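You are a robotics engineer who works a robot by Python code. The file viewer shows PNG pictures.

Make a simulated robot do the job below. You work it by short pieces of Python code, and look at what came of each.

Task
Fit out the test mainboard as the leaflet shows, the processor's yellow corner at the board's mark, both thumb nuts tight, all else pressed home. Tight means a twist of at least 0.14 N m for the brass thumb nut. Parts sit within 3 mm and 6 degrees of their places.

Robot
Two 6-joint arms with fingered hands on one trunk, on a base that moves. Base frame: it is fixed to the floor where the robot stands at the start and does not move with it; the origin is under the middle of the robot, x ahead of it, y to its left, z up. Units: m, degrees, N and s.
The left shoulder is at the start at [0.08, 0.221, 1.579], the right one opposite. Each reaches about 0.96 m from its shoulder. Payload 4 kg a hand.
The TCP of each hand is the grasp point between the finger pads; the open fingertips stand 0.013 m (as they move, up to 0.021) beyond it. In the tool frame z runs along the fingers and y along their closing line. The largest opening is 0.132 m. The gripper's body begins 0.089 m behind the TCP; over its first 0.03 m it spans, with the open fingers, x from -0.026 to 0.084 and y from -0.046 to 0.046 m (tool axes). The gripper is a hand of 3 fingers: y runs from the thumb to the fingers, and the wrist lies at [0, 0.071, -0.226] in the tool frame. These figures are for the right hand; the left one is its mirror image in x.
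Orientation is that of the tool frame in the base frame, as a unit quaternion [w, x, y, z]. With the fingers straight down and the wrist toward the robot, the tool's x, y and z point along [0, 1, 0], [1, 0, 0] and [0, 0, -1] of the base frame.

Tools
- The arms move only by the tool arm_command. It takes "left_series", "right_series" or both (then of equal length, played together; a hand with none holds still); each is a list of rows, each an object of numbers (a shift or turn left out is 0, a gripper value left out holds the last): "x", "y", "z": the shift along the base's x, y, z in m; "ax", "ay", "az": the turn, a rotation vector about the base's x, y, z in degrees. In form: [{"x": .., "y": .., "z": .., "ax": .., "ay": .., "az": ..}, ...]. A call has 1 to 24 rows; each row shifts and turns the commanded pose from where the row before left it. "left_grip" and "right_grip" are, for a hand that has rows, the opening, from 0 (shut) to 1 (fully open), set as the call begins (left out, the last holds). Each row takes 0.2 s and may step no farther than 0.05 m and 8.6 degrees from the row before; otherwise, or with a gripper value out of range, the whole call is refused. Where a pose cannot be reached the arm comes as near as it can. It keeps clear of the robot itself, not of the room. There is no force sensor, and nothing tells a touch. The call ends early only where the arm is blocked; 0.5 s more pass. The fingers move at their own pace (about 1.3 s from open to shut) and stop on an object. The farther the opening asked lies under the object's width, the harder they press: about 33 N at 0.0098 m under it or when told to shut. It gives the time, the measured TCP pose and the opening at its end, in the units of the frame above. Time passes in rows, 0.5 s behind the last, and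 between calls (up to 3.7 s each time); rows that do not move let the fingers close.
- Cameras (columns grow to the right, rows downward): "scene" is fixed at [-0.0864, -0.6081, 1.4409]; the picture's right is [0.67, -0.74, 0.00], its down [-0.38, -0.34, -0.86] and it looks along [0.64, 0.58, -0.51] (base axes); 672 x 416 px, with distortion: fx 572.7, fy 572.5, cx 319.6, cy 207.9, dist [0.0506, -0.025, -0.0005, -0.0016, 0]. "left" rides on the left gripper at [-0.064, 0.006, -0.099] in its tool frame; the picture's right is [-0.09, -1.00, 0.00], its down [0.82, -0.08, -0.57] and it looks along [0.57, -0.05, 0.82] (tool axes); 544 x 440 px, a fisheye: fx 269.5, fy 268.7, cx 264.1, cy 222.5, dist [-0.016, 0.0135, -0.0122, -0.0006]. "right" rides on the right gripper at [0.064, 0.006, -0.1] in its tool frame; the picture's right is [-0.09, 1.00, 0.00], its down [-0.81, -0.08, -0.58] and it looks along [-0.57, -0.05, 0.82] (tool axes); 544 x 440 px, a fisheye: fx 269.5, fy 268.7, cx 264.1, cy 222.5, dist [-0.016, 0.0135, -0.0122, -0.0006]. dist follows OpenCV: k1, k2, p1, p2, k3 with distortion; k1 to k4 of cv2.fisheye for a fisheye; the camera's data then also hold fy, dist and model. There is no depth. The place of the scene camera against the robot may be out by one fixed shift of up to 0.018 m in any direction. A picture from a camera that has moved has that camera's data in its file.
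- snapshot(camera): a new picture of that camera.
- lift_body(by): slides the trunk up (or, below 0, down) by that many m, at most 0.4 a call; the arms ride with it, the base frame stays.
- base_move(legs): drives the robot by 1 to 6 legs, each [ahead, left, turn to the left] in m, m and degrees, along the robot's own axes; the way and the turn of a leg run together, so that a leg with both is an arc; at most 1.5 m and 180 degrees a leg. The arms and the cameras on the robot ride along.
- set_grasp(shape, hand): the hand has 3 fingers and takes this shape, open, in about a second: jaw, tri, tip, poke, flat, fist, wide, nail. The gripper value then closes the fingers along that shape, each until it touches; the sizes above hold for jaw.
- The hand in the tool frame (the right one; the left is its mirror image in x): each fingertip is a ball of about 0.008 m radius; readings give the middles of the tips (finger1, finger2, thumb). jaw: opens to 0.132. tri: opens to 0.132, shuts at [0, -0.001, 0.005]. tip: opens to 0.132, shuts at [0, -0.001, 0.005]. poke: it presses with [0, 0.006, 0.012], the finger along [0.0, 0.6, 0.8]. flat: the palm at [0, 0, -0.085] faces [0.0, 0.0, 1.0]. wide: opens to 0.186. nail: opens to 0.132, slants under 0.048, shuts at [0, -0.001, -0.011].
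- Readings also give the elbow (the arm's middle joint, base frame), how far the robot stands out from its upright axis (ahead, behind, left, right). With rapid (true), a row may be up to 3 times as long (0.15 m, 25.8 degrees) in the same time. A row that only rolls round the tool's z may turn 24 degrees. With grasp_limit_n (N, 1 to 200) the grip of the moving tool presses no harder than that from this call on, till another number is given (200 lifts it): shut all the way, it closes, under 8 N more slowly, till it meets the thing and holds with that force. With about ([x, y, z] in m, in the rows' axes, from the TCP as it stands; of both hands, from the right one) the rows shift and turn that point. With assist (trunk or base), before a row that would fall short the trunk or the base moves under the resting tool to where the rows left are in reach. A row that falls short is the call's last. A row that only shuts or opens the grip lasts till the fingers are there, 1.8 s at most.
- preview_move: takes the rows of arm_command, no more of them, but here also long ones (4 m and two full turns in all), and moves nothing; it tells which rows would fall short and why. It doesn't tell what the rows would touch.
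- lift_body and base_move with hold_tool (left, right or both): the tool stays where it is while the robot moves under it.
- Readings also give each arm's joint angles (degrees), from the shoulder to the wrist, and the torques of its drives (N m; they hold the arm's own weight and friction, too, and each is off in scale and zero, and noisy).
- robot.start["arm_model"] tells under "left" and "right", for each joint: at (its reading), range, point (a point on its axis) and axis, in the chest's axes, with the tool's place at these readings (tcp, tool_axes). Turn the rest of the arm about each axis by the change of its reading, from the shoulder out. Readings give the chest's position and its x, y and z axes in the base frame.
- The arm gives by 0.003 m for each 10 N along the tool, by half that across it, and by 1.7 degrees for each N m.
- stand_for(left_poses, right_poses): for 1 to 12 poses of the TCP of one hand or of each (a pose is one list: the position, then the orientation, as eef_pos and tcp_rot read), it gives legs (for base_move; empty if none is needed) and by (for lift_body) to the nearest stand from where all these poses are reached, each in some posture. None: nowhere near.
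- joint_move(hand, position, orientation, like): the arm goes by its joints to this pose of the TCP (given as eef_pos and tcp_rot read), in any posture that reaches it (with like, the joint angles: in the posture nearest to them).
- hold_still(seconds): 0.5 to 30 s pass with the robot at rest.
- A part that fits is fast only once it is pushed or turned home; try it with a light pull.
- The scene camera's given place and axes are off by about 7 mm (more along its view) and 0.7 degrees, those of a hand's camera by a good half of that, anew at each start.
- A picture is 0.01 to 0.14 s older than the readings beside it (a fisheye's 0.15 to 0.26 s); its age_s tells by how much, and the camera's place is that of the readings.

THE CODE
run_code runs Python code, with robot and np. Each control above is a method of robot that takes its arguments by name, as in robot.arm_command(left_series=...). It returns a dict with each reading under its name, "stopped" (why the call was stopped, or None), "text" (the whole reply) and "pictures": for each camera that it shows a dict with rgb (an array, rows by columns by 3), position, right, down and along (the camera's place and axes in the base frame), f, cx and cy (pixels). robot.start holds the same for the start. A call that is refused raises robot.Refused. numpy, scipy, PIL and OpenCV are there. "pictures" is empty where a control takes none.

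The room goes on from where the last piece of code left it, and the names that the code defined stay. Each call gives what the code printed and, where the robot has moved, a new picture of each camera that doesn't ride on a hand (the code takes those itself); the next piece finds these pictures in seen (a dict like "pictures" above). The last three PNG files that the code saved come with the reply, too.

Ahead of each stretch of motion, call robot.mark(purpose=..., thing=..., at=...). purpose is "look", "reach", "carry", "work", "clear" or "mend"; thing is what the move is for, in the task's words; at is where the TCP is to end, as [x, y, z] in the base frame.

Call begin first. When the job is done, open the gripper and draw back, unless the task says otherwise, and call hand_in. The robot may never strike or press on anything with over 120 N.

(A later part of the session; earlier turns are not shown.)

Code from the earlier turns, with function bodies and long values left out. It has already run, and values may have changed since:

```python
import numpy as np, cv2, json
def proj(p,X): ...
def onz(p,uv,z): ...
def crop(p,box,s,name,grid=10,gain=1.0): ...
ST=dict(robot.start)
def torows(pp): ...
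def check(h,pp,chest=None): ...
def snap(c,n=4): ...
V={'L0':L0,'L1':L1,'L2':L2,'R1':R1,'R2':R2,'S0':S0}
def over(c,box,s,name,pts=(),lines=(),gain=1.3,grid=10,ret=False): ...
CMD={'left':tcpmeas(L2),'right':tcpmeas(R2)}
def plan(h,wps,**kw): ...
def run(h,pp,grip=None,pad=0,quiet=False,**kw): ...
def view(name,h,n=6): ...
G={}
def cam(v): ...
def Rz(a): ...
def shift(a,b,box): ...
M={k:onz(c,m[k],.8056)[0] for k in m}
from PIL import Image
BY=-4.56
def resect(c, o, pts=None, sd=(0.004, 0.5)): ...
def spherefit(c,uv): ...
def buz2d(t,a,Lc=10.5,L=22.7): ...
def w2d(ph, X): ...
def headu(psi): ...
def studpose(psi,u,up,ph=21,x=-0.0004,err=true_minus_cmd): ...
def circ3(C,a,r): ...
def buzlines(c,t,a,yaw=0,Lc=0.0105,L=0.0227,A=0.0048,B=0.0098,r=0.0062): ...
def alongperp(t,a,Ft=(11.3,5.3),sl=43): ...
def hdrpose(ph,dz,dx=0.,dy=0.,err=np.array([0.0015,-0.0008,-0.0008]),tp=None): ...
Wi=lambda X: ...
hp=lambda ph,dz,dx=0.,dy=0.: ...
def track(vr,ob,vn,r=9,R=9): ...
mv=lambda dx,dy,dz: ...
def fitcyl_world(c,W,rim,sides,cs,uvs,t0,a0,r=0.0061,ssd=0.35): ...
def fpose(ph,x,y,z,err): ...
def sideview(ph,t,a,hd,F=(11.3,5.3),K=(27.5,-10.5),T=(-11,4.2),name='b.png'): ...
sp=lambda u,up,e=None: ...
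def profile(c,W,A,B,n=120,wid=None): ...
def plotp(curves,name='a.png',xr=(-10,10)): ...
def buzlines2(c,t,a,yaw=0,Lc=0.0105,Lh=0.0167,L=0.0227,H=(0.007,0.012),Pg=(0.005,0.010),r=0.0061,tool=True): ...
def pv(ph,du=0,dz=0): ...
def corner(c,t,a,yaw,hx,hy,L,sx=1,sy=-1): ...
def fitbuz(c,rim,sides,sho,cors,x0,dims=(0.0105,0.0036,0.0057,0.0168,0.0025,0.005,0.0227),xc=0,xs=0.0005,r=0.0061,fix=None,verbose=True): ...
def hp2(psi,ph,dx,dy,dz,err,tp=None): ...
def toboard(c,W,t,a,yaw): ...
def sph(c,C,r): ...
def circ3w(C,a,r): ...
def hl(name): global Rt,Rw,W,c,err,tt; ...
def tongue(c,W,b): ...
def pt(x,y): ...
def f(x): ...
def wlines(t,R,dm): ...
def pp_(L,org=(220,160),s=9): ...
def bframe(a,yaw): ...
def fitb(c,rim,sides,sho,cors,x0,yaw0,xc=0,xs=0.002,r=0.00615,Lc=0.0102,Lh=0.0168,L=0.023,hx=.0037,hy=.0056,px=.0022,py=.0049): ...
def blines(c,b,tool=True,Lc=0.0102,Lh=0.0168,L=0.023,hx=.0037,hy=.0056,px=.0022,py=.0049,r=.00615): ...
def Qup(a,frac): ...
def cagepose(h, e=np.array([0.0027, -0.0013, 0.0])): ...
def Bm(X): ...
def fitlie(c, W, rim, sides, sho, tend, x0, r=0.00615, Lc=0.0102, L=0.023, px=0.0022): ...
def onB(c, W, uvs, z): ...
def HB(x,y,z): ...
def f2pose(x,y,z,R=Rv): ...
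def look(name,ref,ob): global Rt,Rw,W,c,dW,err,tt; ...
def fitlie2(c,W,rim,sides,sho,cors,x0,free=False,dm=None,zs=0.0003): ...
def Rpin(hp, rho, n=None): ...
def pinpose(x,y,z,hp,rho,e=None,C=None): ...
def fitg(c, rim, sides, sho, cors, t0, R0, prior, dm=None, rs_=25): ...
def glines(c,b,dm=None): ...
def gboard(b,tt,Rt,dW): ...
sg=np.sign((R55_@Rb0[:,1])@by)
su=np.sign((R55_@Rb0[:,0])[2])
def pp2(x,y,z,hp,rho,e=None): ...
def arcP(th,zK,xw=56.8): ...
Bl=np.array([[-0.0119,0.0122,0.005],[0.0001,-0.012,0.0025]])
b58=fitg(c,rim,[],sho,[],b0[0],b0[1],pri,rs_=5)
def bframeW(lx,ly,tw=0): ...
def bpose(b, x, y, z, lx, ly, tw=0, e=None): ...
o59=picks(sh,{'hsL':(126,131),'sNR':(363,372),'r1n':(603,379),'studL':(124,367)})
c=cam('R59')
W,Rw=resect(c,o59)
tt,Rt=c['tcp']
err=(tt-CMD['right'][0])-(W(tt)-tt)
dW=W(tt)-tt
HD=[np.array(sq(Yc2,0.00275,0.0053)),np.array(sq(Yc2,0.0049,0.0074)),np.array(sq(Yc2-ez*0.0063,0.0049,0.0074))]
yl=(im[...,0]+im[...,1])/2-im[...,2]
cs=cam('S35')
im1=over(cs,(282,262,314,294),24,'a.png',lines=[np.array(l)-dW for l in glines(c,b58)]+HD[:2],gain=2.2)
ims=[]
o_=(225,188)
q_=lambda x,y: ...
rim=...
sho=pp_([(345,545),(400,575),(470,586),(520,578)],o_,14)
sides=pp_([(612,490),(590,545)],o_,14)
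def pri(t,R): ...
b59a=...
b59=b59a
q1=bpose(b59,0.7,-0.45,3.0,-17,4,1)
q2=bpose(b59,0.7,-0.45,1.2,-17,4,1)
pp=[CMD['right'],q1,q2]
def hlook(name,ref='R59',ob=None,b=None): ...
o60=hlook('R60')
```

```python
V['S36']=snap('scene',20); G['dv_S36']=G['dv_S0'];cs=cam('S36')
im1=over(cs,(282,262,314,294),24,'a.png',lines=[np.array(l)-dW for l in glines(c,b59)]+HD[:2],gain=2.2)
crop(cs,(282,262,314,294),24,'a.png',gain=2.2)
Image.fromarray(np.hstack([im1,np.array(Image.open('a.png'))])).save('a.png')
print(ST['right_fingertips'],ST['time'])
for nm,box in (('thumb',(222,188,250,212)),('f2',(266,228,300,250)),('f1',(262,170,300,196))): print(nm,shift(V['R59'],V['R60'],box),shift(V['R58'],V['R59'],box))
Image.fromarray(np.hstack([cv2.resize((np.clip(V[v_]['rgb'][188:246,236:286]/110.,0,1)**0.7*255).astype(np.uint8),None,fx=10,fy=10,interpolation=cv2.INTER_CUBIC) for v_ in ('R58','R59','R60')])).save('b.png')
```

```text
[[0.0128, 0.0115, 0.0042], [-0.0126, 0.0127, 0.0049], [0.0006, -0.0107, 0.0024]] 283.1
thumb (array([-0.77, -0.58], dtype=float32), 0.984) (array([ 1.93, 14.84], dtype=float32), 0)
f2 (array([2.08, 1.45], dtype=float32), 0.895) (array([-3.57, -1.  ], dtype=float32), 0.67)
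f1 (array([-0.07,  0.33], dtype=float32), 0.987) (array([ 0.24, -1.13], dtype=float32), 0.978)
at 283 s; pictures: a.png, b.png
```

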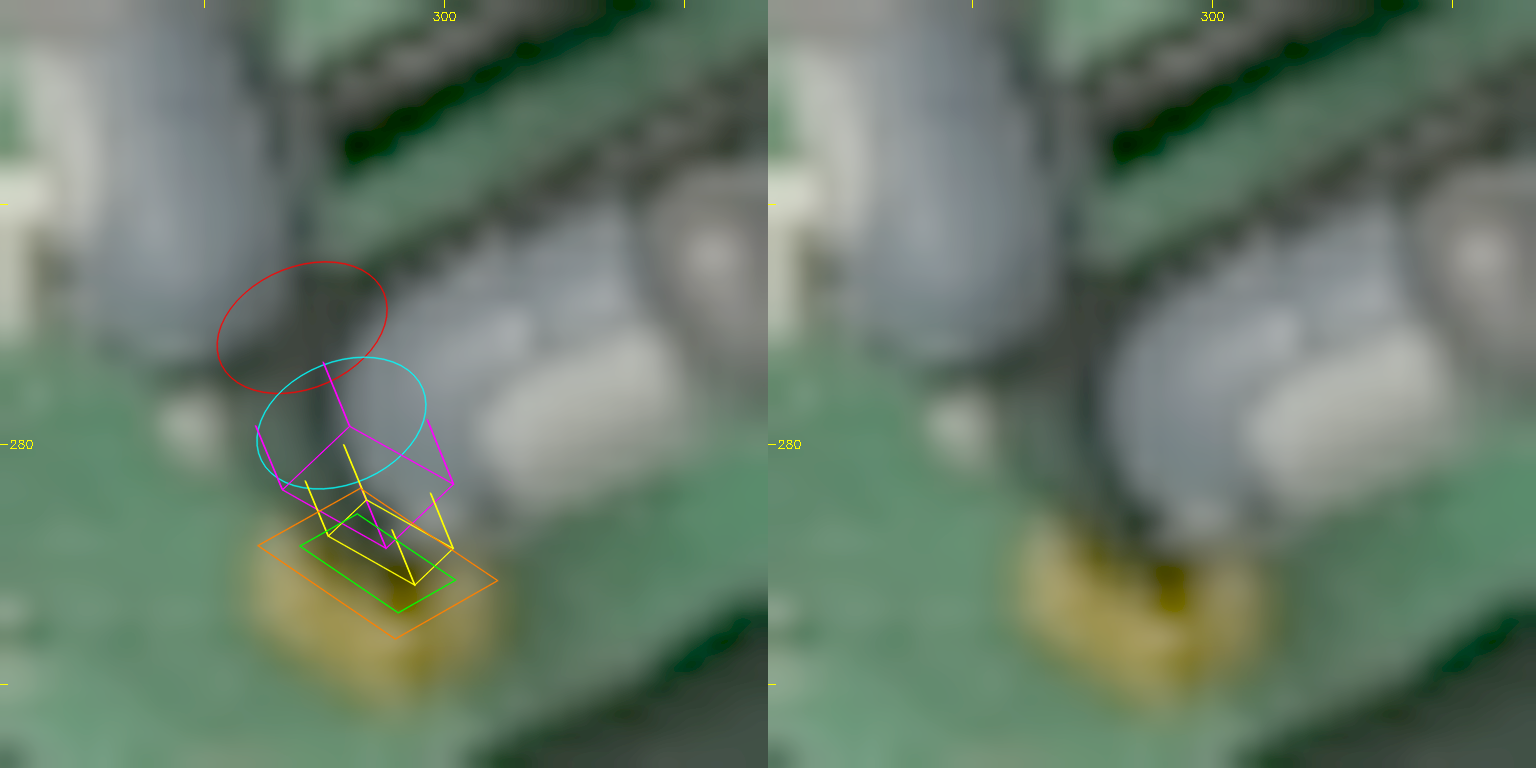

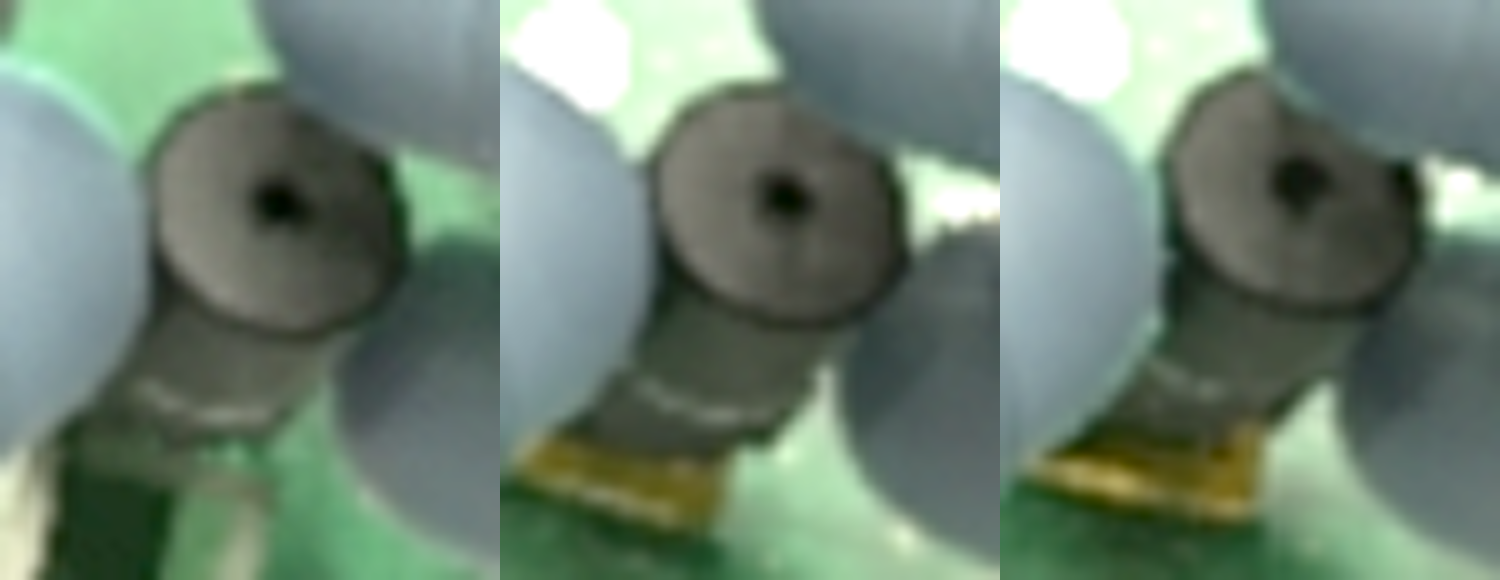

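```python
pp=[CMD['right'],mv(0.8,-0.7,-0.6),mv(1.1,-0.7,-2.9),mv(1.5,-0.6,-5.0)]
robot.mark(purpose='carry',thing='buzzer',at=pp[-1][0].tolist())
run('right',pp,pad=1)
o61=hlook('R61');print(ST['right_fingertips'])
V['S37']=snap('scene',20); G['dv_S37']=G['dv_S0'];cs=cam('S37')
im1=over(cs,(282,262,314,294),24,'b.png',lines=[np.array(l)-dW for l in glines(c,b59)]+HD[:2],gain=2.2)
crop(cs,(282,262,314,294),24,'b.png',gain=2.2)
Image.fromarray(np.hstack([im1,np.array(Image.open('b.png'))])).save('b.png')
```

```text
right t285.0 at [ 0.4567 -0.0607  0.845 ] err mm [ 2.  -0.7 -0.6] deg [-0.07 -0.07  0.  ] w 0.0086 q [-27.8, 34.6, 0.0, 9.0, -16.9, -85.8, -86.8] tau [-0.9, 10.04, -2.32, 4.33, -0.08, -0.76, 0.3] stopped None
t [ 0.456 -0.061  0.843] ypr [0.01 0.01 0.29] sd [0.23 0.2  0.41] [0.16 0.32 0.09] rms px 0.36
world seen shifted by mm [-0.48 -0.2  -1.46] {'hsL': [0.1, 0.2], 'sNR': [0.5, -0.2], 'studL': [-0.1, 0.1], 'wNR': [-1.0, 0.2], 'wNL': [-0.4, -0.6], 'wFR': [0.1, 0.5], 'wFL': [0.4, -0.2]}
err [ 2.24 -0.56  0.3 ] tips [[-13.5, 3.3, 29.2], [1.2, 13.7, 13.3], [0.1, -12.1, 17.1]]
BOARD top [-4.4  1.3 18.6] foot [ 2.2 -0.2 -3.1] lean x -17.0 y 3.9; wide axis heading 91.0 slope -4.3
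buzzer top shift (array([5.71, 3.14], dtype=float32), 0.676) shoulder (array([-5.02, 15.04], dtype=float32), 0)
[[0.0117, 0.0104, 0.0039], [-0.0122, 0.012, 0.0045], [0.0006, -0.0107, 0.0024]]
at 285 s; pictures: scene, a.png, b.png
```

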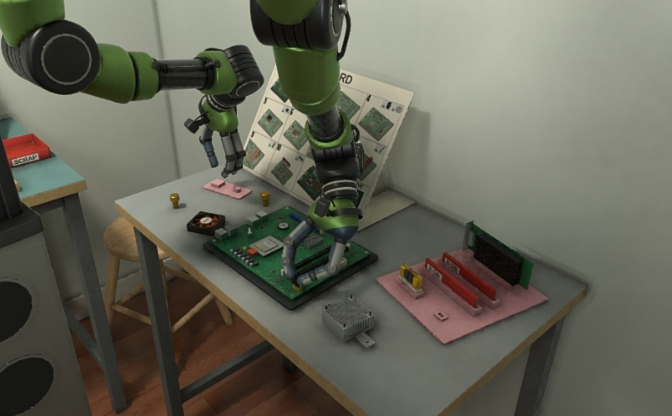

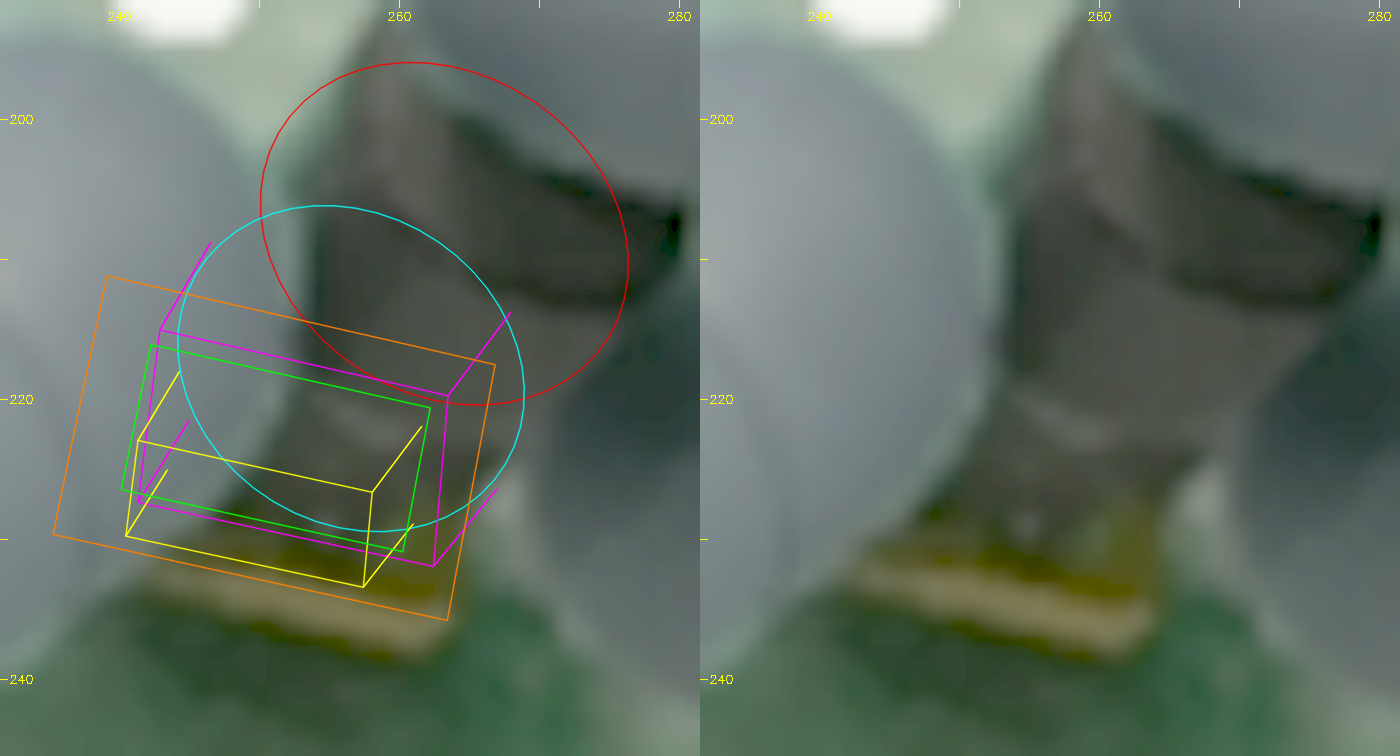

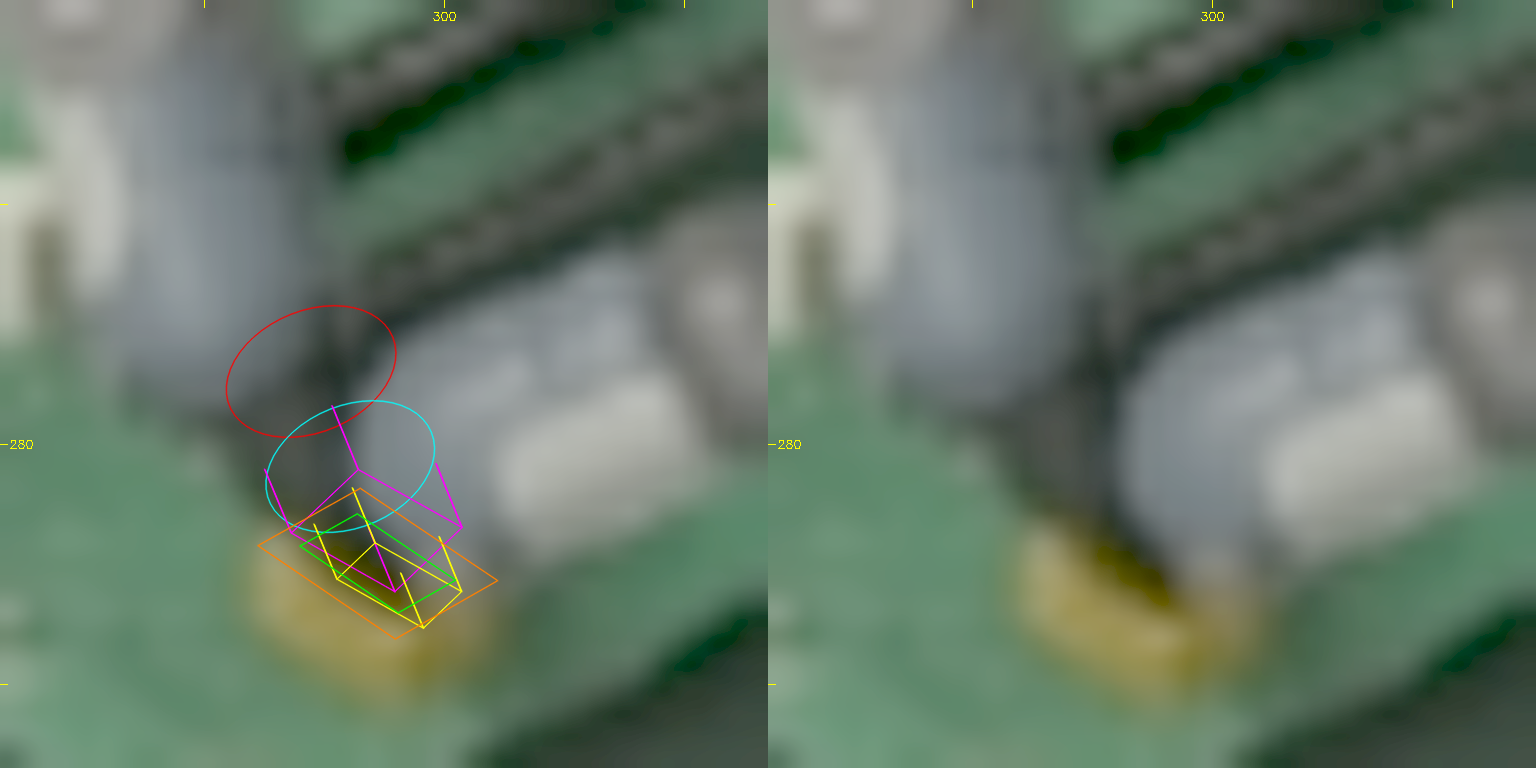

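```python
crop(c,(240,186,286,242),17,'b.png',gain=3.0)
o_=(232,192);q_=lambda x,y: pp_([(x,y)],o_,14)[0]
rim=pp_([(335,100),(360,180),(420,255),(500,297),(590,305),(655,275),(683,220)],o_,14)
sho=pp_([(320,405),(360,435),(420,445)],o_,14);sides=pp_([(560,400),(620,330)],o_,14)
def priH(t,R):
    f_=lambda p: Bm(tt+Rt@p-dW)
    up=f_(t-0.0227*R[:,2]+su*0.002*R[:,0]);lo=f_(t-0.0227*R[:,2]-su*0.002*R[:,0]);a_=Rz(-BY)@Rt@R[:,2]
    xr=lo[0]-lo[2]*a_[0]/a_[2]
    print_=(up,lo,xr);priH.v=print_
    return [(xr+2.6)/0.7,(up[1]+0.25)/0.7]
b61=fitg(c,rim,sides,sho,[('p',su,sg,np.array([258.5,230.9]))],b59[0],b59[1],priH,rs_=10); gboard(b61,tt,Rt,dW);priH(*b61);print(priH.v)
for B_ in np.array(ST['right_fingertips']): print('ball in buzzer frame',(b61[1].T@(B_-b61[0])*1e3).round(1))
over(c,(240,186,286,242),17,'a.png',lines=glines(c,b61)+[W(l) for l in HD[:2]],gain=3.0)
over(cs,(282,262,314,294),24,'c.png',lines=[np.array(l)-dW for l in glines(c,b61)]+HD[:2],gain=2.2)
```

```text
TOOL top [1.6 5.9 6.7] foot [-16.6  -4.4  15.6] axis [ 0.8   0.45 -0.39] wide [-0.51  0.86 -0.04] rms 0.48 sd [0.8  0.14 1.16] [1.  1.1 4.3]
BOARD top [-7.8  2.9 19.3] foot [ 0.2  0.2 -1.8] lean x -20.8 y 6.8; wide axis heading 81.6 slope -4.0
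(array([ 2.08211482,  0.02508345, -1.02095206]), array([-1.61471882,  0.46877466, -2.4826494 ]), np.float64(-2.558237937060572))
ball in buzzer frame [-1.7 -1.1 11.2]
ball in buzzer frame [ 4.9 12.4 -7.4]
ball in buzzer frame [  8.1 -13.6  -6.7]
at 285 s; pictures: b.png, a.png, c.png
```

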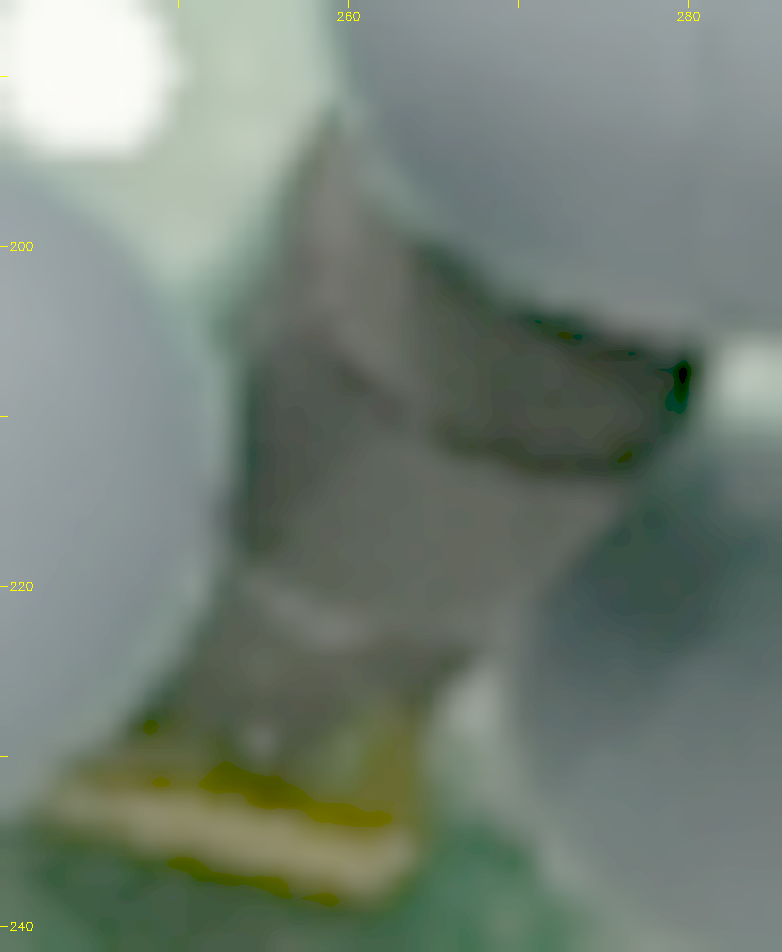

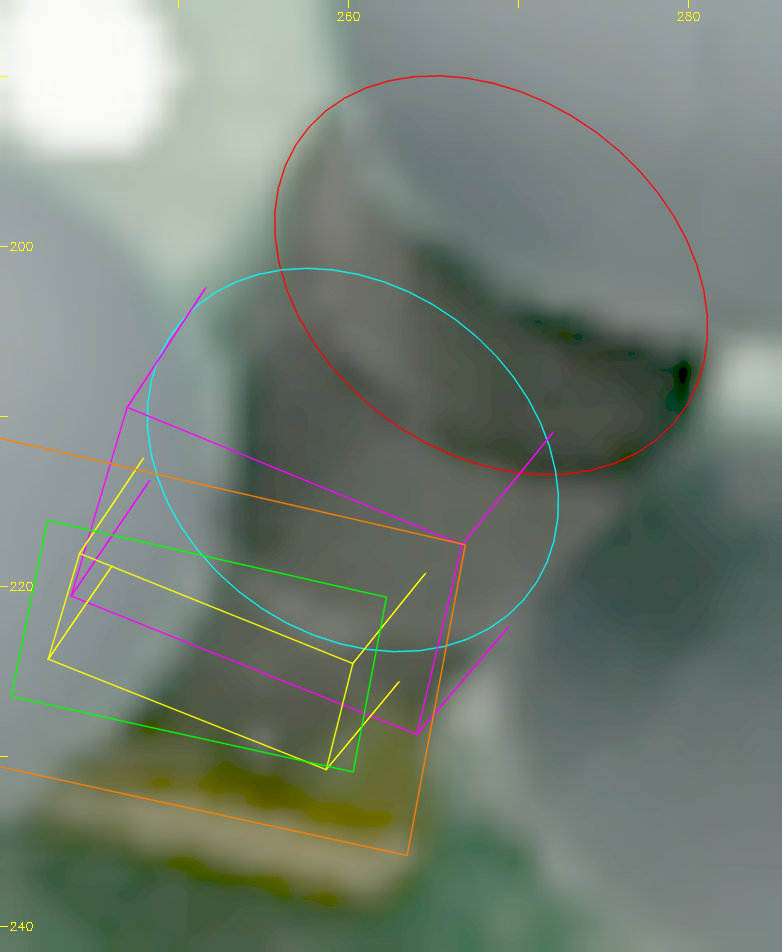

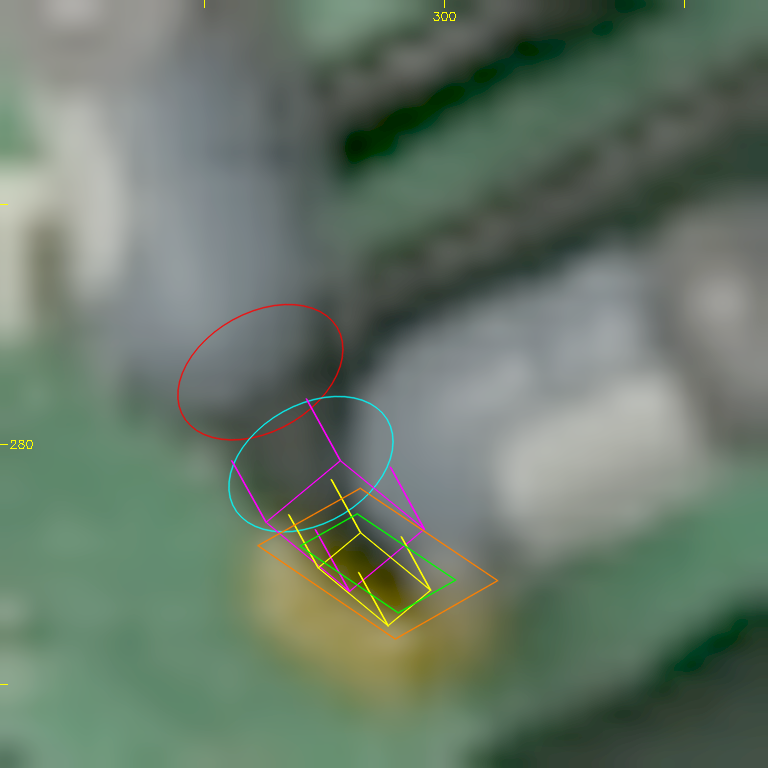

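```python
from scipy.spatial import ConvexHull
def silh(cs,lines):
    out=[]
    for part in ([lines[0],lines[1]],[lines[2]],[lines[3]]):
        q=proj(cs,np.concatenate(part));out.append(q[ConvexHull(q).vertices])
    return out
def leftedge(polys,y):
    xs=[]
    for P_ in polys:
        for a_,b_ in zip(P_,np.roll(P_,-1,0)):
            if (a_[1]-y)*(b_[1]-y)<0: xs.append(a_[0]+(y-a_[1])*(b_[0]-a_[0])/(b_[1]-a_[1]))
    return min(xs) if xs else np.nan
def worldb(v,b,ob):
    c_=cam(v);W_,_=resect(c_,ob);t_=c_['tcp'][0];return [np.array(l)-(W_(t_)-t_) for l in glines(c_,b)],c_['position']-(W_(t_)-t_)
np.set_printoptions(linewidth=200)
for sv,v_,b_,ob in (('S35','R59',b59,o59),('S37','R61',b61,o61)):
    cs=cam(sv);L_,co=worldb(v_,b_,ob);g=cs['rgb'].astype(float)[...,1]
    print(sv);print('     ',np.arange(287,301))
    d_=np.concatenate(L_).mean(0)-co;d_/=np.linalg.norm(d_)
    for y in range(276,287): print(y,g[y,287:301].round().astype(int),[round(leftedge(silh(cs,[l+d_*s for l in L_]),y),1) for s in (0,-0.001,-0.002,-0.003)])
```

```text
t [ 0.4563 -0.0603  0.8527] ypr [0.02 0.13 0.25] sd [0.21 0.14 0.37] [0.14 0.28 0.08] rms px 0.10
world seen shifted by mm [ 0.5  -0.13 -0.28] {'hsL': [-0.1, 0.0], 'sNR': [0.0, 0.2], 'r1n': [0.1, -0.3], 'studL': [-0.0, 0.0], 'wNR': [-0.0, 0.0], 'wNL': [-0.0, 0.0], 'wFR': [0.0, -0.0], 'wFL': [0.0, -0.0]}
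S35
      [287 288 289 290 291 292 293 294 295 296 297 298 299 300]
276 [43 40 57 37 19 16 21 21 18 36 59 65 77 86] [np.float64(290.4), np.float64(290.7), np.float64(291.1), np.float64(291.4)]
277 [67 65 99 62 22 18 21 20 17 41 60 66 73 79] [np.float64(290.8), np.float64(291.2), np.float64(291.5), np.float64(291.9)]
278 [ 69  76 107  88  42  30  28  21  16  40  58  62  67  71] [np.float64(291.3), np.float64(291.6), np.float64(292.0), np.float64(292.3)]
279 [ 67  74 106  91  48  33  32  26  18  34  56  59  62  65] [np.float64(291.7), np.float64(292.1), np.float64(292.6), np.float64(293.0)]
280 [68 70 92 90 58 38 34 30 22 27 48 58 59 60] [np.float64(292.4), np.float64(292.7), np.float64(293.7), np.float64(294.5)]
281 [69 66 70 72 58 46 37 32 25 20 28 50 60 60] [np.float64(293.6), np.float64(294.3), np.float64(294.6), np.float64(295.2)]
282 [72 70 66 60 56 55 54 40 27 22 15 28 56 70] [np.float64(294.4), np.float64(295.0), np.float64(296.1), np.float64(297.2)]
283 [72 72 70 69 64 58 65 52 29 28 17 20 46 49] [np.float64(296.0), np.float64(297.1), np.float64(298.1), nan]
284 [73 72 74 72 67 67 77 65 37 27 23 18 30 33] [np.float64(298.0), nan, nan, nan]
285 [72 72 72 72 68 76 90 69 38 29 32 28 36 43] [nan, nan, nan, nan]
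286 [70 72 73 72 67 75 94 88 65 50 46 38 42 56] [nan, nan, nan, nan]
t [ 0.456 -0.061  0.843] ypr [0.01 0.01 0.29] sd [0.23 0.2  0.41] [0.16 0.32 0.09] rms px 0.36
world seen shifted by mm [-0.48 -0.2  -1.46] {'hsL': [0.1, 0.2], 'sNR': [0.5, -0.2], 'studL': [-0.1, 0.1], 'wNR': [-1.0, 0.2], 'wNL': [-0.4, -0.6], 'wFR': [0.1, 0.5], 'wFL': [0.4, -0.2]}
S37
      [287 288 289 290 291 292 293 294 295 296 297 298 299 300]
276 [61 61 62 61 53 44 37 26 12 14 13 29 51 61] [np.float64(289.7), np.float64(289.6), np.float64(289.5), np.float64(289.5)]
277 [48 50 50 48 44 37 29 15  8 10 21 52 63 68] [np.float64(289.1), np.float64(289.1), np.float64(289.2), np.float64(289.4)]
278 [43 42 43 42 38 25 20 16 12 15 46 61 68 81] [np.float64(288.9), np.float64(289.1), np.float64(289.5), np.float64(289.9)]
279 [50 48 37 29 21 19 21 20 14 18 53 64 72 82] [np.float64(289.2), np.float64(289.6), np.float64(290.1), np.float64(290.5)]
280 [65 61 49 45 29 20 21 21 16 25 56 64 70 76] [np.float64(289.8), np.float64(290.2), np.float64(290.6), np.float64(291.0)]
281 [67 66 66 65 40 22 21 22 18 26 56 62 66 70] [np.float64(290.3), np.float64(290.8), np.float64(291.2), np.float64(291.6)]
282 [68 68 66 63 51 28 20 20 17 20 51 58 61 64] [np.float64(290.9), np.float64(291.3), np.float64(291.8), np.float64(292.6)]
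283 [70 69 68 69 63 46 31 22 16 12 33 52 56 59] [np.float64(291.5), np.float64(292.4), np.float64(293.7), np.float64(294.4)]
284 [71 70 72 71 67 65 70 42 21 12 14 34 49 57] [np.float64(293.5), np.float64(294.2), np.float64(294.9), np.float64(295.5)]
285 [70 69 70 69 66 72 88 66 35 19 12 19 47 63] [np.float64(294.7), np.float64(295.3), np.float64(296.0), np.float64(296.7)]
286 [68 69 69 68 64 72 87 80 59 39 24 17 40 54] [np.float64(295.8), np.float64(296.5), np.float64(297.2), np.float64(297.9)]
at 285 s; pictures: none, as the robot has not moved
```

```python
view('R61','right',n=40);c=cam('R61')
outs=[]
for v_ in ('R59','R60','R61'):
    im=V[v_]['rgb'][214:242,238:274].astype(float);lum=im@[.299,.587,.114]
    l8=np.clip((lum-10)/40*255,0,255).astype(np.uint8)
    a_=cv2.resize(l8,None,fx=15,fy=15,interpolation=cv2.INTER_CUBIC)
    rb=np.clip((im[...,0]-im[...,2]+5)/35*255,0,255).astype(np.uint8);b_=cv2.resize(rb,None,fx=15,fy=15,interpolation=cv2.INTER_CUBIC)
    for x in (a_,b_):
        for k in range(240,274,5): cv2.line(x,(int((k-238+.5)*15),0),(int((k-238+.5)*15),8 if k%10 else 16),128,1)
        for k in range(215,242,5): cv2.line(x,(0,int((k-214+.5)*15)),(8 if k%10 else 16,int((k-214+.5)*15)),128,1)
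    outs.append(np.vstack([a_,b_]))
Image.fromarray(np.hstack(outs)).save('a.png')
lum=V['R61']['rgb'].astype(float)@[.299,.587,.114]
print('    ',np.arange(244,271))
for y in range(219,236): print(y,lum[y,244:271].round().astype(int).__repr__()[6:-1].replace(',',' '))
```

```text
[244 245 246 247 248 249 250 251 252 253 254 255 256 257 258 259 260 261 262 263 264 265 266 267 268 269 270]
219 [50  49  47  45  43  42  44  44  29  17  13  13  13  13  14  14  15  16  16  16  17  17  17  17  17  18  18]
220 [49  47  45  44  42  42  45  46  25  15  17  19  18  17  15  15  15  16  16  17  17  17  17  17  18  19  19]
221 [48  46  44  42  41  41  42  38  20  13  14  18  24  24  20  18  17  17  17  17  17  17  17  18  19  21  19]
222 [47  45  43  41  42  43  38  26  15  12  14  16  20  23  25  26  24  20  18  17  17  18  19  21  22  24  21]
223 [46  44  42  41  44  43  33  17  13  13  14  14  16  19  23  25  23  19  17  15  15  16  17  19  22  24  21]
224 [45  43  42  42  45  38  26  14  12  13  14  15  14  15  16  17  16  14  12  12  12  11  11  14  22  25  22]
225 [44  42  41  41  37  25  15  11  11  12  14  16  14  14  14  14  15  13  12  11  10   9  11  22  35  31  22]
226 [43  42  42  40  27  15  10  10  10  11  12  13  12  12  12  13  14  14  13  11  10  11  23  40  50  36  23]
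227 [42  44  41  30  16   8   8  10  10  10  10  11  11  11  11  11  13  15  15  12  11  17  35  54  58  40  24]
228 [43  43  34  17   7   7   8   9   9  10  11  13  11  10  11  11  14  16  17  15  14  23  41  57  58  40  26]
229 [40  33  24  13  10  10  11  10   9   9  14  18  12  10  11  15  20  18  17  16  17  28  38  46  50  40  30]
230 [26  21  18  16  14  14  14  13  10   8  10  13  10  11  13  17  21  19  17  17  20  30  36  40  45  42  34]
231 [21  18  17  16  14  14  14  14  10   8   8   9   8  11  14  17  20  18  16  17  19  27  32  37  43  43  37]
232 [27  24  22  22  21  20  20  19  14  13  11   8   8  11  14  16  17  17  17  17  18  22  27  34  40  42  37]
233 [30  31  31  35  38  38  37  34  27  25  21  14  14  14  15  16  16  17  18  18  17  19  24  29  31  36  37]
234 [18  21  23  27  36  39  39  40  40  40  38  34  33  28  23  21  18  17  19  20  17  17  18  20  21  26  32]
235 [10  12  14  17  23  25  27  29  34  38  41  42  43  40  38  35  31  28  30  29  20  15  15  16  16  19  23]
at 285 s; pictures: a.png
```

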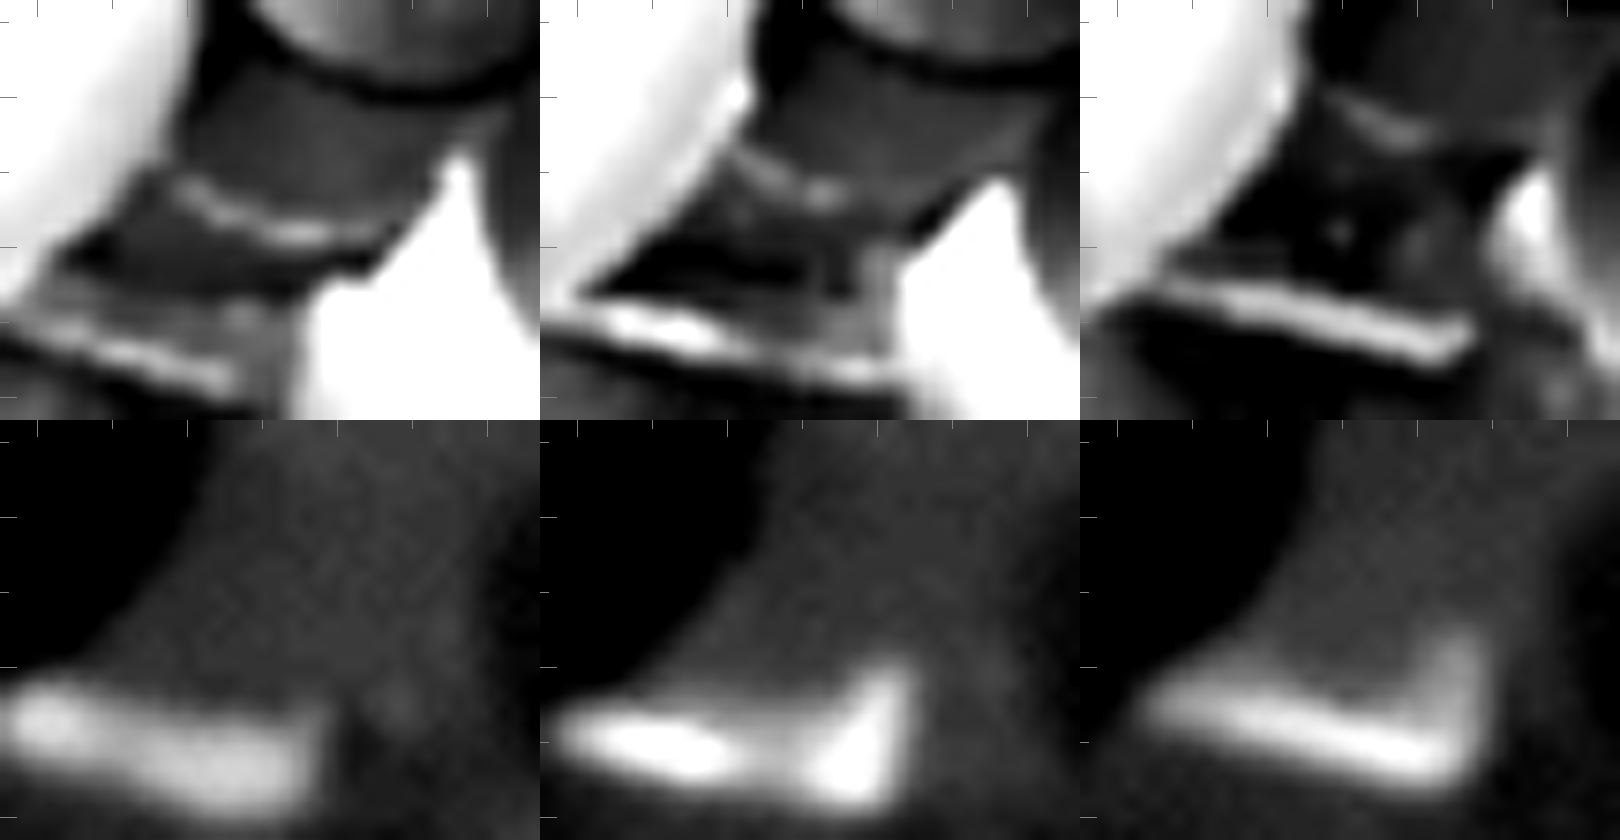

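```python
def priH2(t,R):
    f_=lambda p: Bm(tt+Rt@p-dW)
    cn=f_(t-0.0227*R[:,2]+su*0.002*R[:,0]+sg*0.0046*R[:,1]);return [(cn[2]-0.0)/0.3]
b61=fitg(c,rim,sides,pp_([(320,400),(365,430),(410,440)],(232,192),14),[('p',su,sg,np.array([256.8,232.4]))],b59[0],b59[1],lambda t,R:priH2(t,R)+[(np.degrees(np.arctan2(*(Rz(-BY)@Rt@R[:,1]*sg)[[1,0]]))-78)/3],rs_=12); gboard(b61,tt,Rt,dW)
for B_ in np.array(ST['right_fingertips']): print('ball in buzzer frame',(b61[1].T@(B_-b61[0])*1e3).round(1))
def tcorn(b,tt,Rt,dW): return [Bm(tt+Rt@(b[0]-0.0227*b[1][:,2]+i*su*0.002*b[1][:,0]+j*sg*0.0046*b[1][:,1])-dW).round(1).tolist() for i in(1,-1) for j in (1,-1)]
print(tcorn(b61,tt,Rt,dW))
over(c,(240,186,286,242),17,'a.png',lines=glines(c,b61)+[W(l) for l in HD[:2]],gain=3.0)
eP=err.copy()
for lx,ly,tw,z in ((-20,3,0,1.0),(-20,0,0,1.0),(-20,0,-3,1.0),(-20,-3,0,1.0),(-20,0,0,-3),(-20,-3,0,-3),(-17,-3,0,-3),(-22,0,0,-3)):
    q=bpose(b61,0.2,-0.25,z,lx,ly,tw);pp=plan('right',[q],n=3)
    print(lx,ly,tw,z,check('right',pp),robot.preview_move(right_series=torows(pp))['text'][:150].replace('\n',' '))
print(ST['chest position'],ST['trunk travel left (down, up)'])
```

```text
TOOL top [2.2 5.9 5.8] foot [-15.9  -4.7  14.4] axis [ 0.8   0.47 -0.38] wide [-0.55  0.83 -0.13] rms 0.81 sd [0.21 0.12 0.33] [0.9 0.9 2.9]
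BOARD top [-7.6  2.7 20.3] foot [ 0.7 -0.3 -0.6] lean x -21.7 y 7.7; wide axis heading 75.8 slope -2.4
ball in buzzer frame [-2.  -1.2 10.4]
ball in buzzer frame [ 2.9 13.1 -8.2]
ball in buzzer frame [  8.8 -12.4  -7.8]
[[3.7, 3.8, -0.0], [1.4, -5.2, 0.4], [0.1, 4.6, -1.6], [-2.2, -4.3, -1.2]]
-20 3 0 1.0 ([1, -999, -999, -999], array([-32.,  29.,   0.,  21., -22., -92., -98.])) right hand would fall short: row 2 (row 2: the arm is stretched; short by 0.002 m and 3.0 degrees; the last pose is in reach with the trunk moved by -
-20 0 0 1.0 ([1, 7, -999, -999], array([-31.,  32.,   0.,  14., -21., -86., -98.])) right hand would fall short: row 2 (row 2: the arm is stretched; short by 0.002 m and 7.0 degrees; the last pose is in reach with the trunk moved by -
-20 0 -3 1.0 ([1, 3, 4, 4], array([-30.,  36.,   0.,   7., -19., -82., -96.])) every row is in reach right fingertips at the last pose, as now bent (base frame): [[0.444, -0.06, 0.855], [0.456, -0.047, 0.84], [0.459, -0.073, 0.84
-20 -3 0 1.0 ([1, 0, -1, -3], array([-30.,  40.,   0.,  -1., -20., -76., -97.])) every row is in reach right fingertips at the last pose, as now bent (base frame): [[0.444, -0.062, 0.855], [0.456, -0.047, 0.84], [0.46, -0.073, 0.84
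-20 0 0 -3 ([1, 12, -999, -999], array([-31.,  32.,   0.,  14., -21., -86., -98.])) right hand would fall short: row 2 (row 2: the arm is stretched; short by 0.002 m and 3.0 degrees; the last pose is in reach with the trunk moved by -
-20 -3 0 -3 ([1, 3, 3, 2], array([-30.,  37.,   0.,   4., -20., -78., -98.])) every row is in reach right fingertips at the last pose, as now bent (base frame): [[0.444, -0.062, 0.851], [0.456, -0.047, 0.836], [0.46, -0.073, 0.8
-17 -3 0 -3 ([1, -999, -999, -999], array([ -29.,   30.,    0.,   19.,  -18.,  -88., -103.])) right hand would fall short: row 1, 2 (row 1: the arm is stretched; short by 0.002 m and 5.0 degrees; the last pose is in reach with the trunk moved b
-22 0 0 -3 ([1, 3, 2, 1], array([-32.,  37.,   0.,   4., -22., -80., -94.])) every row is in reach right fingertips at the last pose, as now bent (base frame): [[0.443, -0.06, 0.851], [0.455, -0.046, 0.835], [0.459, -0.072, 0.8
[0.1269, 0.0003, 1.5835] [-0.836, 0.004]
at 285 s; pictures: scene, a.png
```

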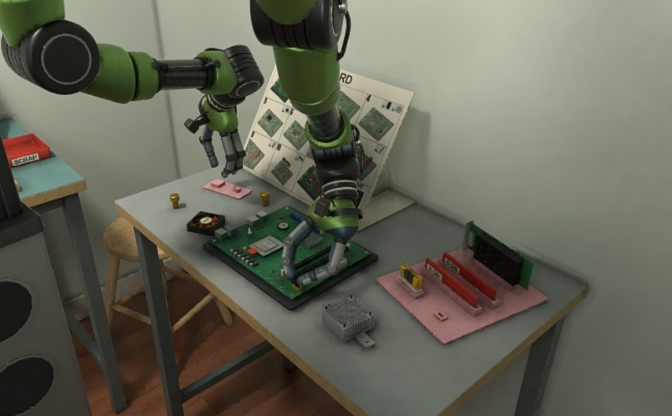

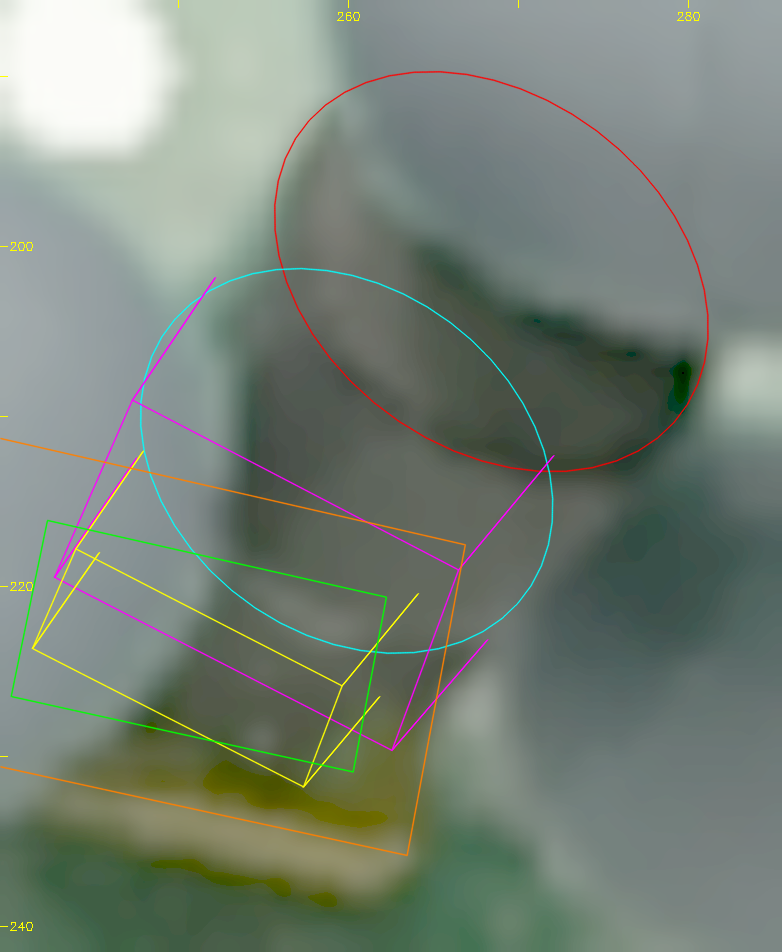

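```python
outs=[]
for v_ in ('R59','R60','R61'):
    im=V[v_]['rgb'][214:242,238:274].astype(float);lum=cv2.GaussianBlur(im@[.299,.587,.114],(0,0),1.2)
    rb=(im[...,0]-im[...,2])/(lum+1)
    b_=cv2.resize(np.clip(rb/1.1*255,0,255).astype(np.uint8),None,fx=15,fy=15,interpolation=cv2.INTER_CUBIC)
    for k in range(240,274,5): cv2.line(b_,(int((k-238+.5)*15),0),(int((k-238+.5)*15),8 if k%10 else 16),128,1)
    for k in range(215,242,5): cv2.line(b_,(0,int((k-214+.5)*15)),(8 if k%10 else 16,int((k-214+.5)*15)),128,1)
    outs.append(b_)
Image.fromarray(np.hstack(outs)).save('a.png')
print('    ',np.arange(244,268))
for y in range(223,236): print(y,(rb[y-214,6:30]*100).round().astype(int).__repr__()[6:-1].replace(',',' '))
# left arm look poses
print(CMD['left'][0],ST['left_joint angles'],ST['right_elbow'],ST['left_elbow'])
```

```text
[244 245 246 247 248 249 250 251 252 253 254 255 256 257 258 259 260 261 262 263 264 265 266 267]
223 [-23  -24  -25  -26  -24  -21  -16   -4    6   13   13   18   11   15   14   14   15   16   12   13   19   12   11   10]
224 [-24  -25  -23  -24  -21  -18   -8    5    7   14   14   13   18   12   16   16   17   18   20   14   14   14   12    9]
225 [-24  -25  -24  -21  -21  -15    0   13   15   15   14   21   20   20   19   19   13   20   14   15   15   13   15    8]
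226 [-23  -24  -23  -17  -15   -5   13   24   17   25   23   22   22   22   22   21   20   27   28   22   21   16   11    9]
227 [-21  -20  -17  -14   -5   13   25   27   27   26   24   23   24   24   23   22   34   32   39   40   30   17    9    5]
228 [-15  -13   -6    4   12   31   45   37   27   26   24   23   24   32   31   28   38   48   54   59   41   19    8    4]
229 [-8   0  12  25  46  55  58  43  36  35  24  23  32  32  37  32  46  56  72  70  46  21   8   2]
230 [10  19  36  48  63  68  64  60  50  52  42  41  41  39  35  36  49  64  76  78  53  21   6   0]
231 [32  45  59  64  68  71  73  73  68  53  56  58  58  53  53  53  65  75  81  77  55  23   3   0]
232 [52  64  70  74  78  78  84  81  80  78  74  54  56  67  68  74  76  86  91  88  57  25   0  -3]
233 [57  64  69  73  79  83  83  86  91  90  88  78  78  80  80  90  85  91  96  86  60  28   0  -4]
234 [45  52  56  62  70  78  79  85  85  88  90  90  90  93  90  90  86  89  91  82  63  25  -5  -9]
235 [ 20   31   39   50   57   61   69   73   78   80   82   86   89   92   91   94   91   92   86   76   55   21   -5  -21]
[0.58683724 0.28943017 0.89211296] [-2.0, 1.7, 0.0, 78.6, -43.2, -83.3, -83.3] [0.4169, -0.1099, 1.2953] [0.2515, 0.2187, 1.21]
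at 285 s; pictures: a.png
```

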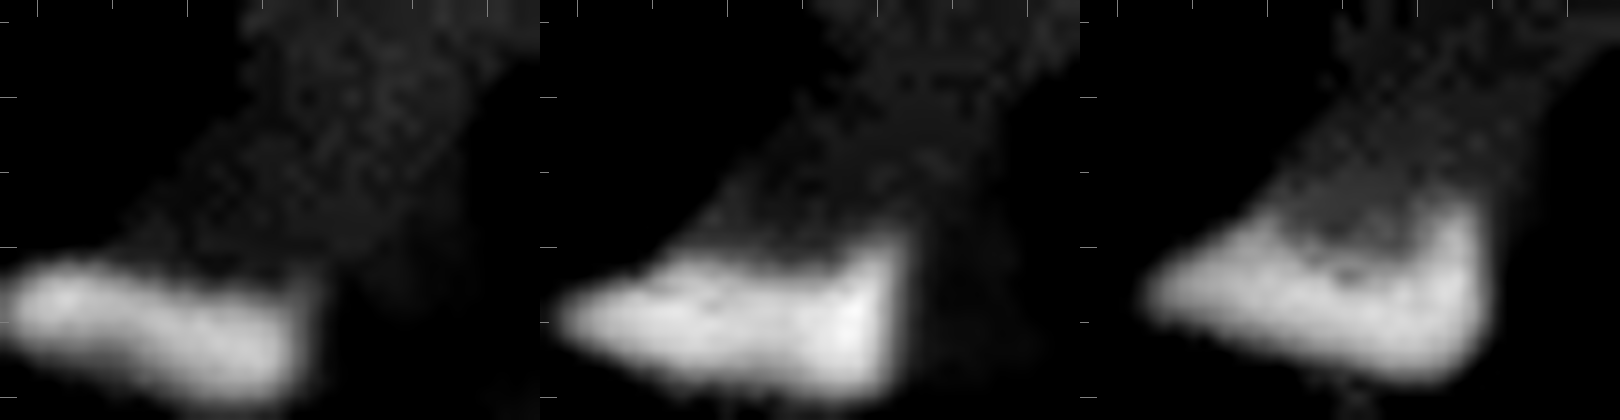

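```python
def edges(sv,ys):
    g=cam(sv)['rgb'].astype(float)[...,1];out=[]
    for y in ys:
        r=g[y,288:298];hi=max(r[:4].max(),66);hi=min(hi,80) if r[:4].max()<80 else r[:4].max();lo=22;m=(hi+lo)/2
        i=[k for k in range(9) if r[k]>=m>r[k+1]]
        out.append(288+i[-1]+(r[i[-1]]-m)/(r[i[-1]]-r[i[-1]+1]) if i else np.nan)
    return np.array(out)
import io,contextlib
c60=cam('R60')
a59=b59[1][:,2];u59=b59[1][:,0]*su
cases=[('S35','R59',b59,o59,range(277,283)),('S36','R60',(b59[0]+0.0023*a59,b59[1]),o60,range(279,285)),('S36','R60',(b59[0]-0.0012*u59,b59[1]),o60,range(279,285)),('S37','R61',b61,o61,range(280,286))]
for sv,v_,b_,ob in cases:
    with contextlib.redirect_stdout(io.StringIO()): L_,co=worldb(v_,b_,ob)
    cs=cam(sv);e_=edges(sv,ys:=list(cases[cases.index((sv,v_,b_,ob))][4]) if False else None) if False else None
for sv,v_,b_,ob,ys in cases:
    with contextlib.redirect_stdout(io.StringIO()): L_,co=worldb(v_,b_,ob)
    cs=cam(sv);e_=edges(sv,ys);m_=np.array([leftedge(silh(cs,L_),y) for y in ys])
    print(sv,e_.round(1),(e_-m_).round(1),'mean',np.nanmean(e_-m_).round(2),'foot',Bm(L_[3][[0,3,6,9]].mean(0)).round(1))
# scene bias at the header from an unoccluded picture
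cs=cam('S34');g=cs['rgb'].astype(float);yl=np.clip((g[...,0]-g[...,2])[278:296,288:306]-20,0,None);yy,xx=np.mgrid[278:296,288:306]
P_h=proj(cs,np.r_[HD[1][:4],HD[2][:4]]);hull=P_h[ConvexHull(P_h).vertices]
M=np.zeros((180,180),np.uint8);cv2.fillPoly(M,[(((hull-[288,278])+.5)*10).round().astype(np.int32)],1);y2,x2=np.nonzero(M)
print('header blob',(yl*xx).sum()/yl.sum(),(yl*yy).sum()/yl.sum(),'model',x2.mean()/10+288-.45,y2.mean()/10+278-.45)
```

```text
Traceback (most recent call last):
  File "code294", line 12, in <module>
    for sv,v_,b_,ob in cases:
        ^^^^^^^^^^^
ValueError: too many values to unpack (expected 4)
at 285 s; pictures: none, as the robot has not moved
```

```python
for sv,v_,b_,ob,ys in cases:
    with contextlib.redirect_stdout(io.StringIO()): L_,co=worldb(v_,b_,ob)
    cs=cam(sv);e_=edges(sv,ys);m_=np.array([leftedge(silh(cs,L_),y) for y in ys])
    print(sv,e_.round(1),(e_-m_).round(1),'mean',np.nanmean(e_-m_).round(2),'foot',Bm(L_[3][[0,3,6,9]].mean(0)).round(1))
cs=cam('S34');g=cs['rgb'].astype(float);yl=np.clip((g[...,0]-g[...,2])[278:296,288:306]-20,0,None);yy,xx=np.mgrid[278:296,288:306]
P_h=proj(cs,np.r_[HD[1][:4],HD[2][:4]]);hull=P_h[ConvexHull(P_h).vertices]
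M=np.zeros((180,180),np.uint8);cv2.fillPoly(M,[(((hull-[288,278])+.5)*10).round().astype(np.int32)],1);y2,x2=np.nonzero(M)
print('header blob',(yl*xx).sum()/yl.sum(),(yl*yy).sum()/yl.sum(),'model',x2.mean()/10+288-.45,y2.mean()/10+278-.45)
```

```text
S35 [290.  290.5 290.6 291.  291.9 293.6] [-0.8 -0.7 -1.1 -1.3 -1.7 -0.8] mean -1.08 foot [1.1 0.8 4.3]
S36 [290.6 290.9 291.5 292.1 293.3 294.1] [-1.1 -1.3 -1.4 -2.3 -1.6 -2.6] mean -1.71 foot [0.9 0.2 3.1]
S36 [290.6 290.9 291.5 292.1 293.3 294.1] [-0.4 -0.6 -0.3 -0.5 -0.6 -0.5] mean -0.49 foot [ 0.5 -0.   0.6]
S37 [290.1 290.8 291.3 292.  293.8 294.6] [-0.2  0.  -0.2 -0.5 -0.6 -0.7] mean -0.37 foot [ 0.7 -0.3 -0.6]
header blob 296.9556293389677 286.1795955327498 model 297.3069044502618 286.49916557591627
at 285 s; pictures: none, as the robot has not moved
```

```python
cs=cam('S28');crop(cs,(220,40,440,250),4,'a.png',gain=1.2)
cl=cam('R53');crop(cl,(290,290,544,440),4,'b.png',gain=1.2)
print(onz(cs,[(353,232),(415,203)],0.801))
for k in ('L0','L1','R1'):
    print(k,cam(k)['position'])
crop(cam('L1'),(0,0,544,440),2,'c.png',grid=20)
```

```text
[[ 6.84164608e-01 -1.62145471e-05  8.01000000e-01]
 [ 8.72264675e-01 -2.63716846e-02  8.01000000e-01]]
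L0 [0.68604399 0.15533305 1.13747613]
L1 [0.36230616 0.1572498  1.07791352]
R1 [ 0.33906821 -0.22905105  1.04996423]
at 285 s; pictures: a.png, b.png, c.png
```

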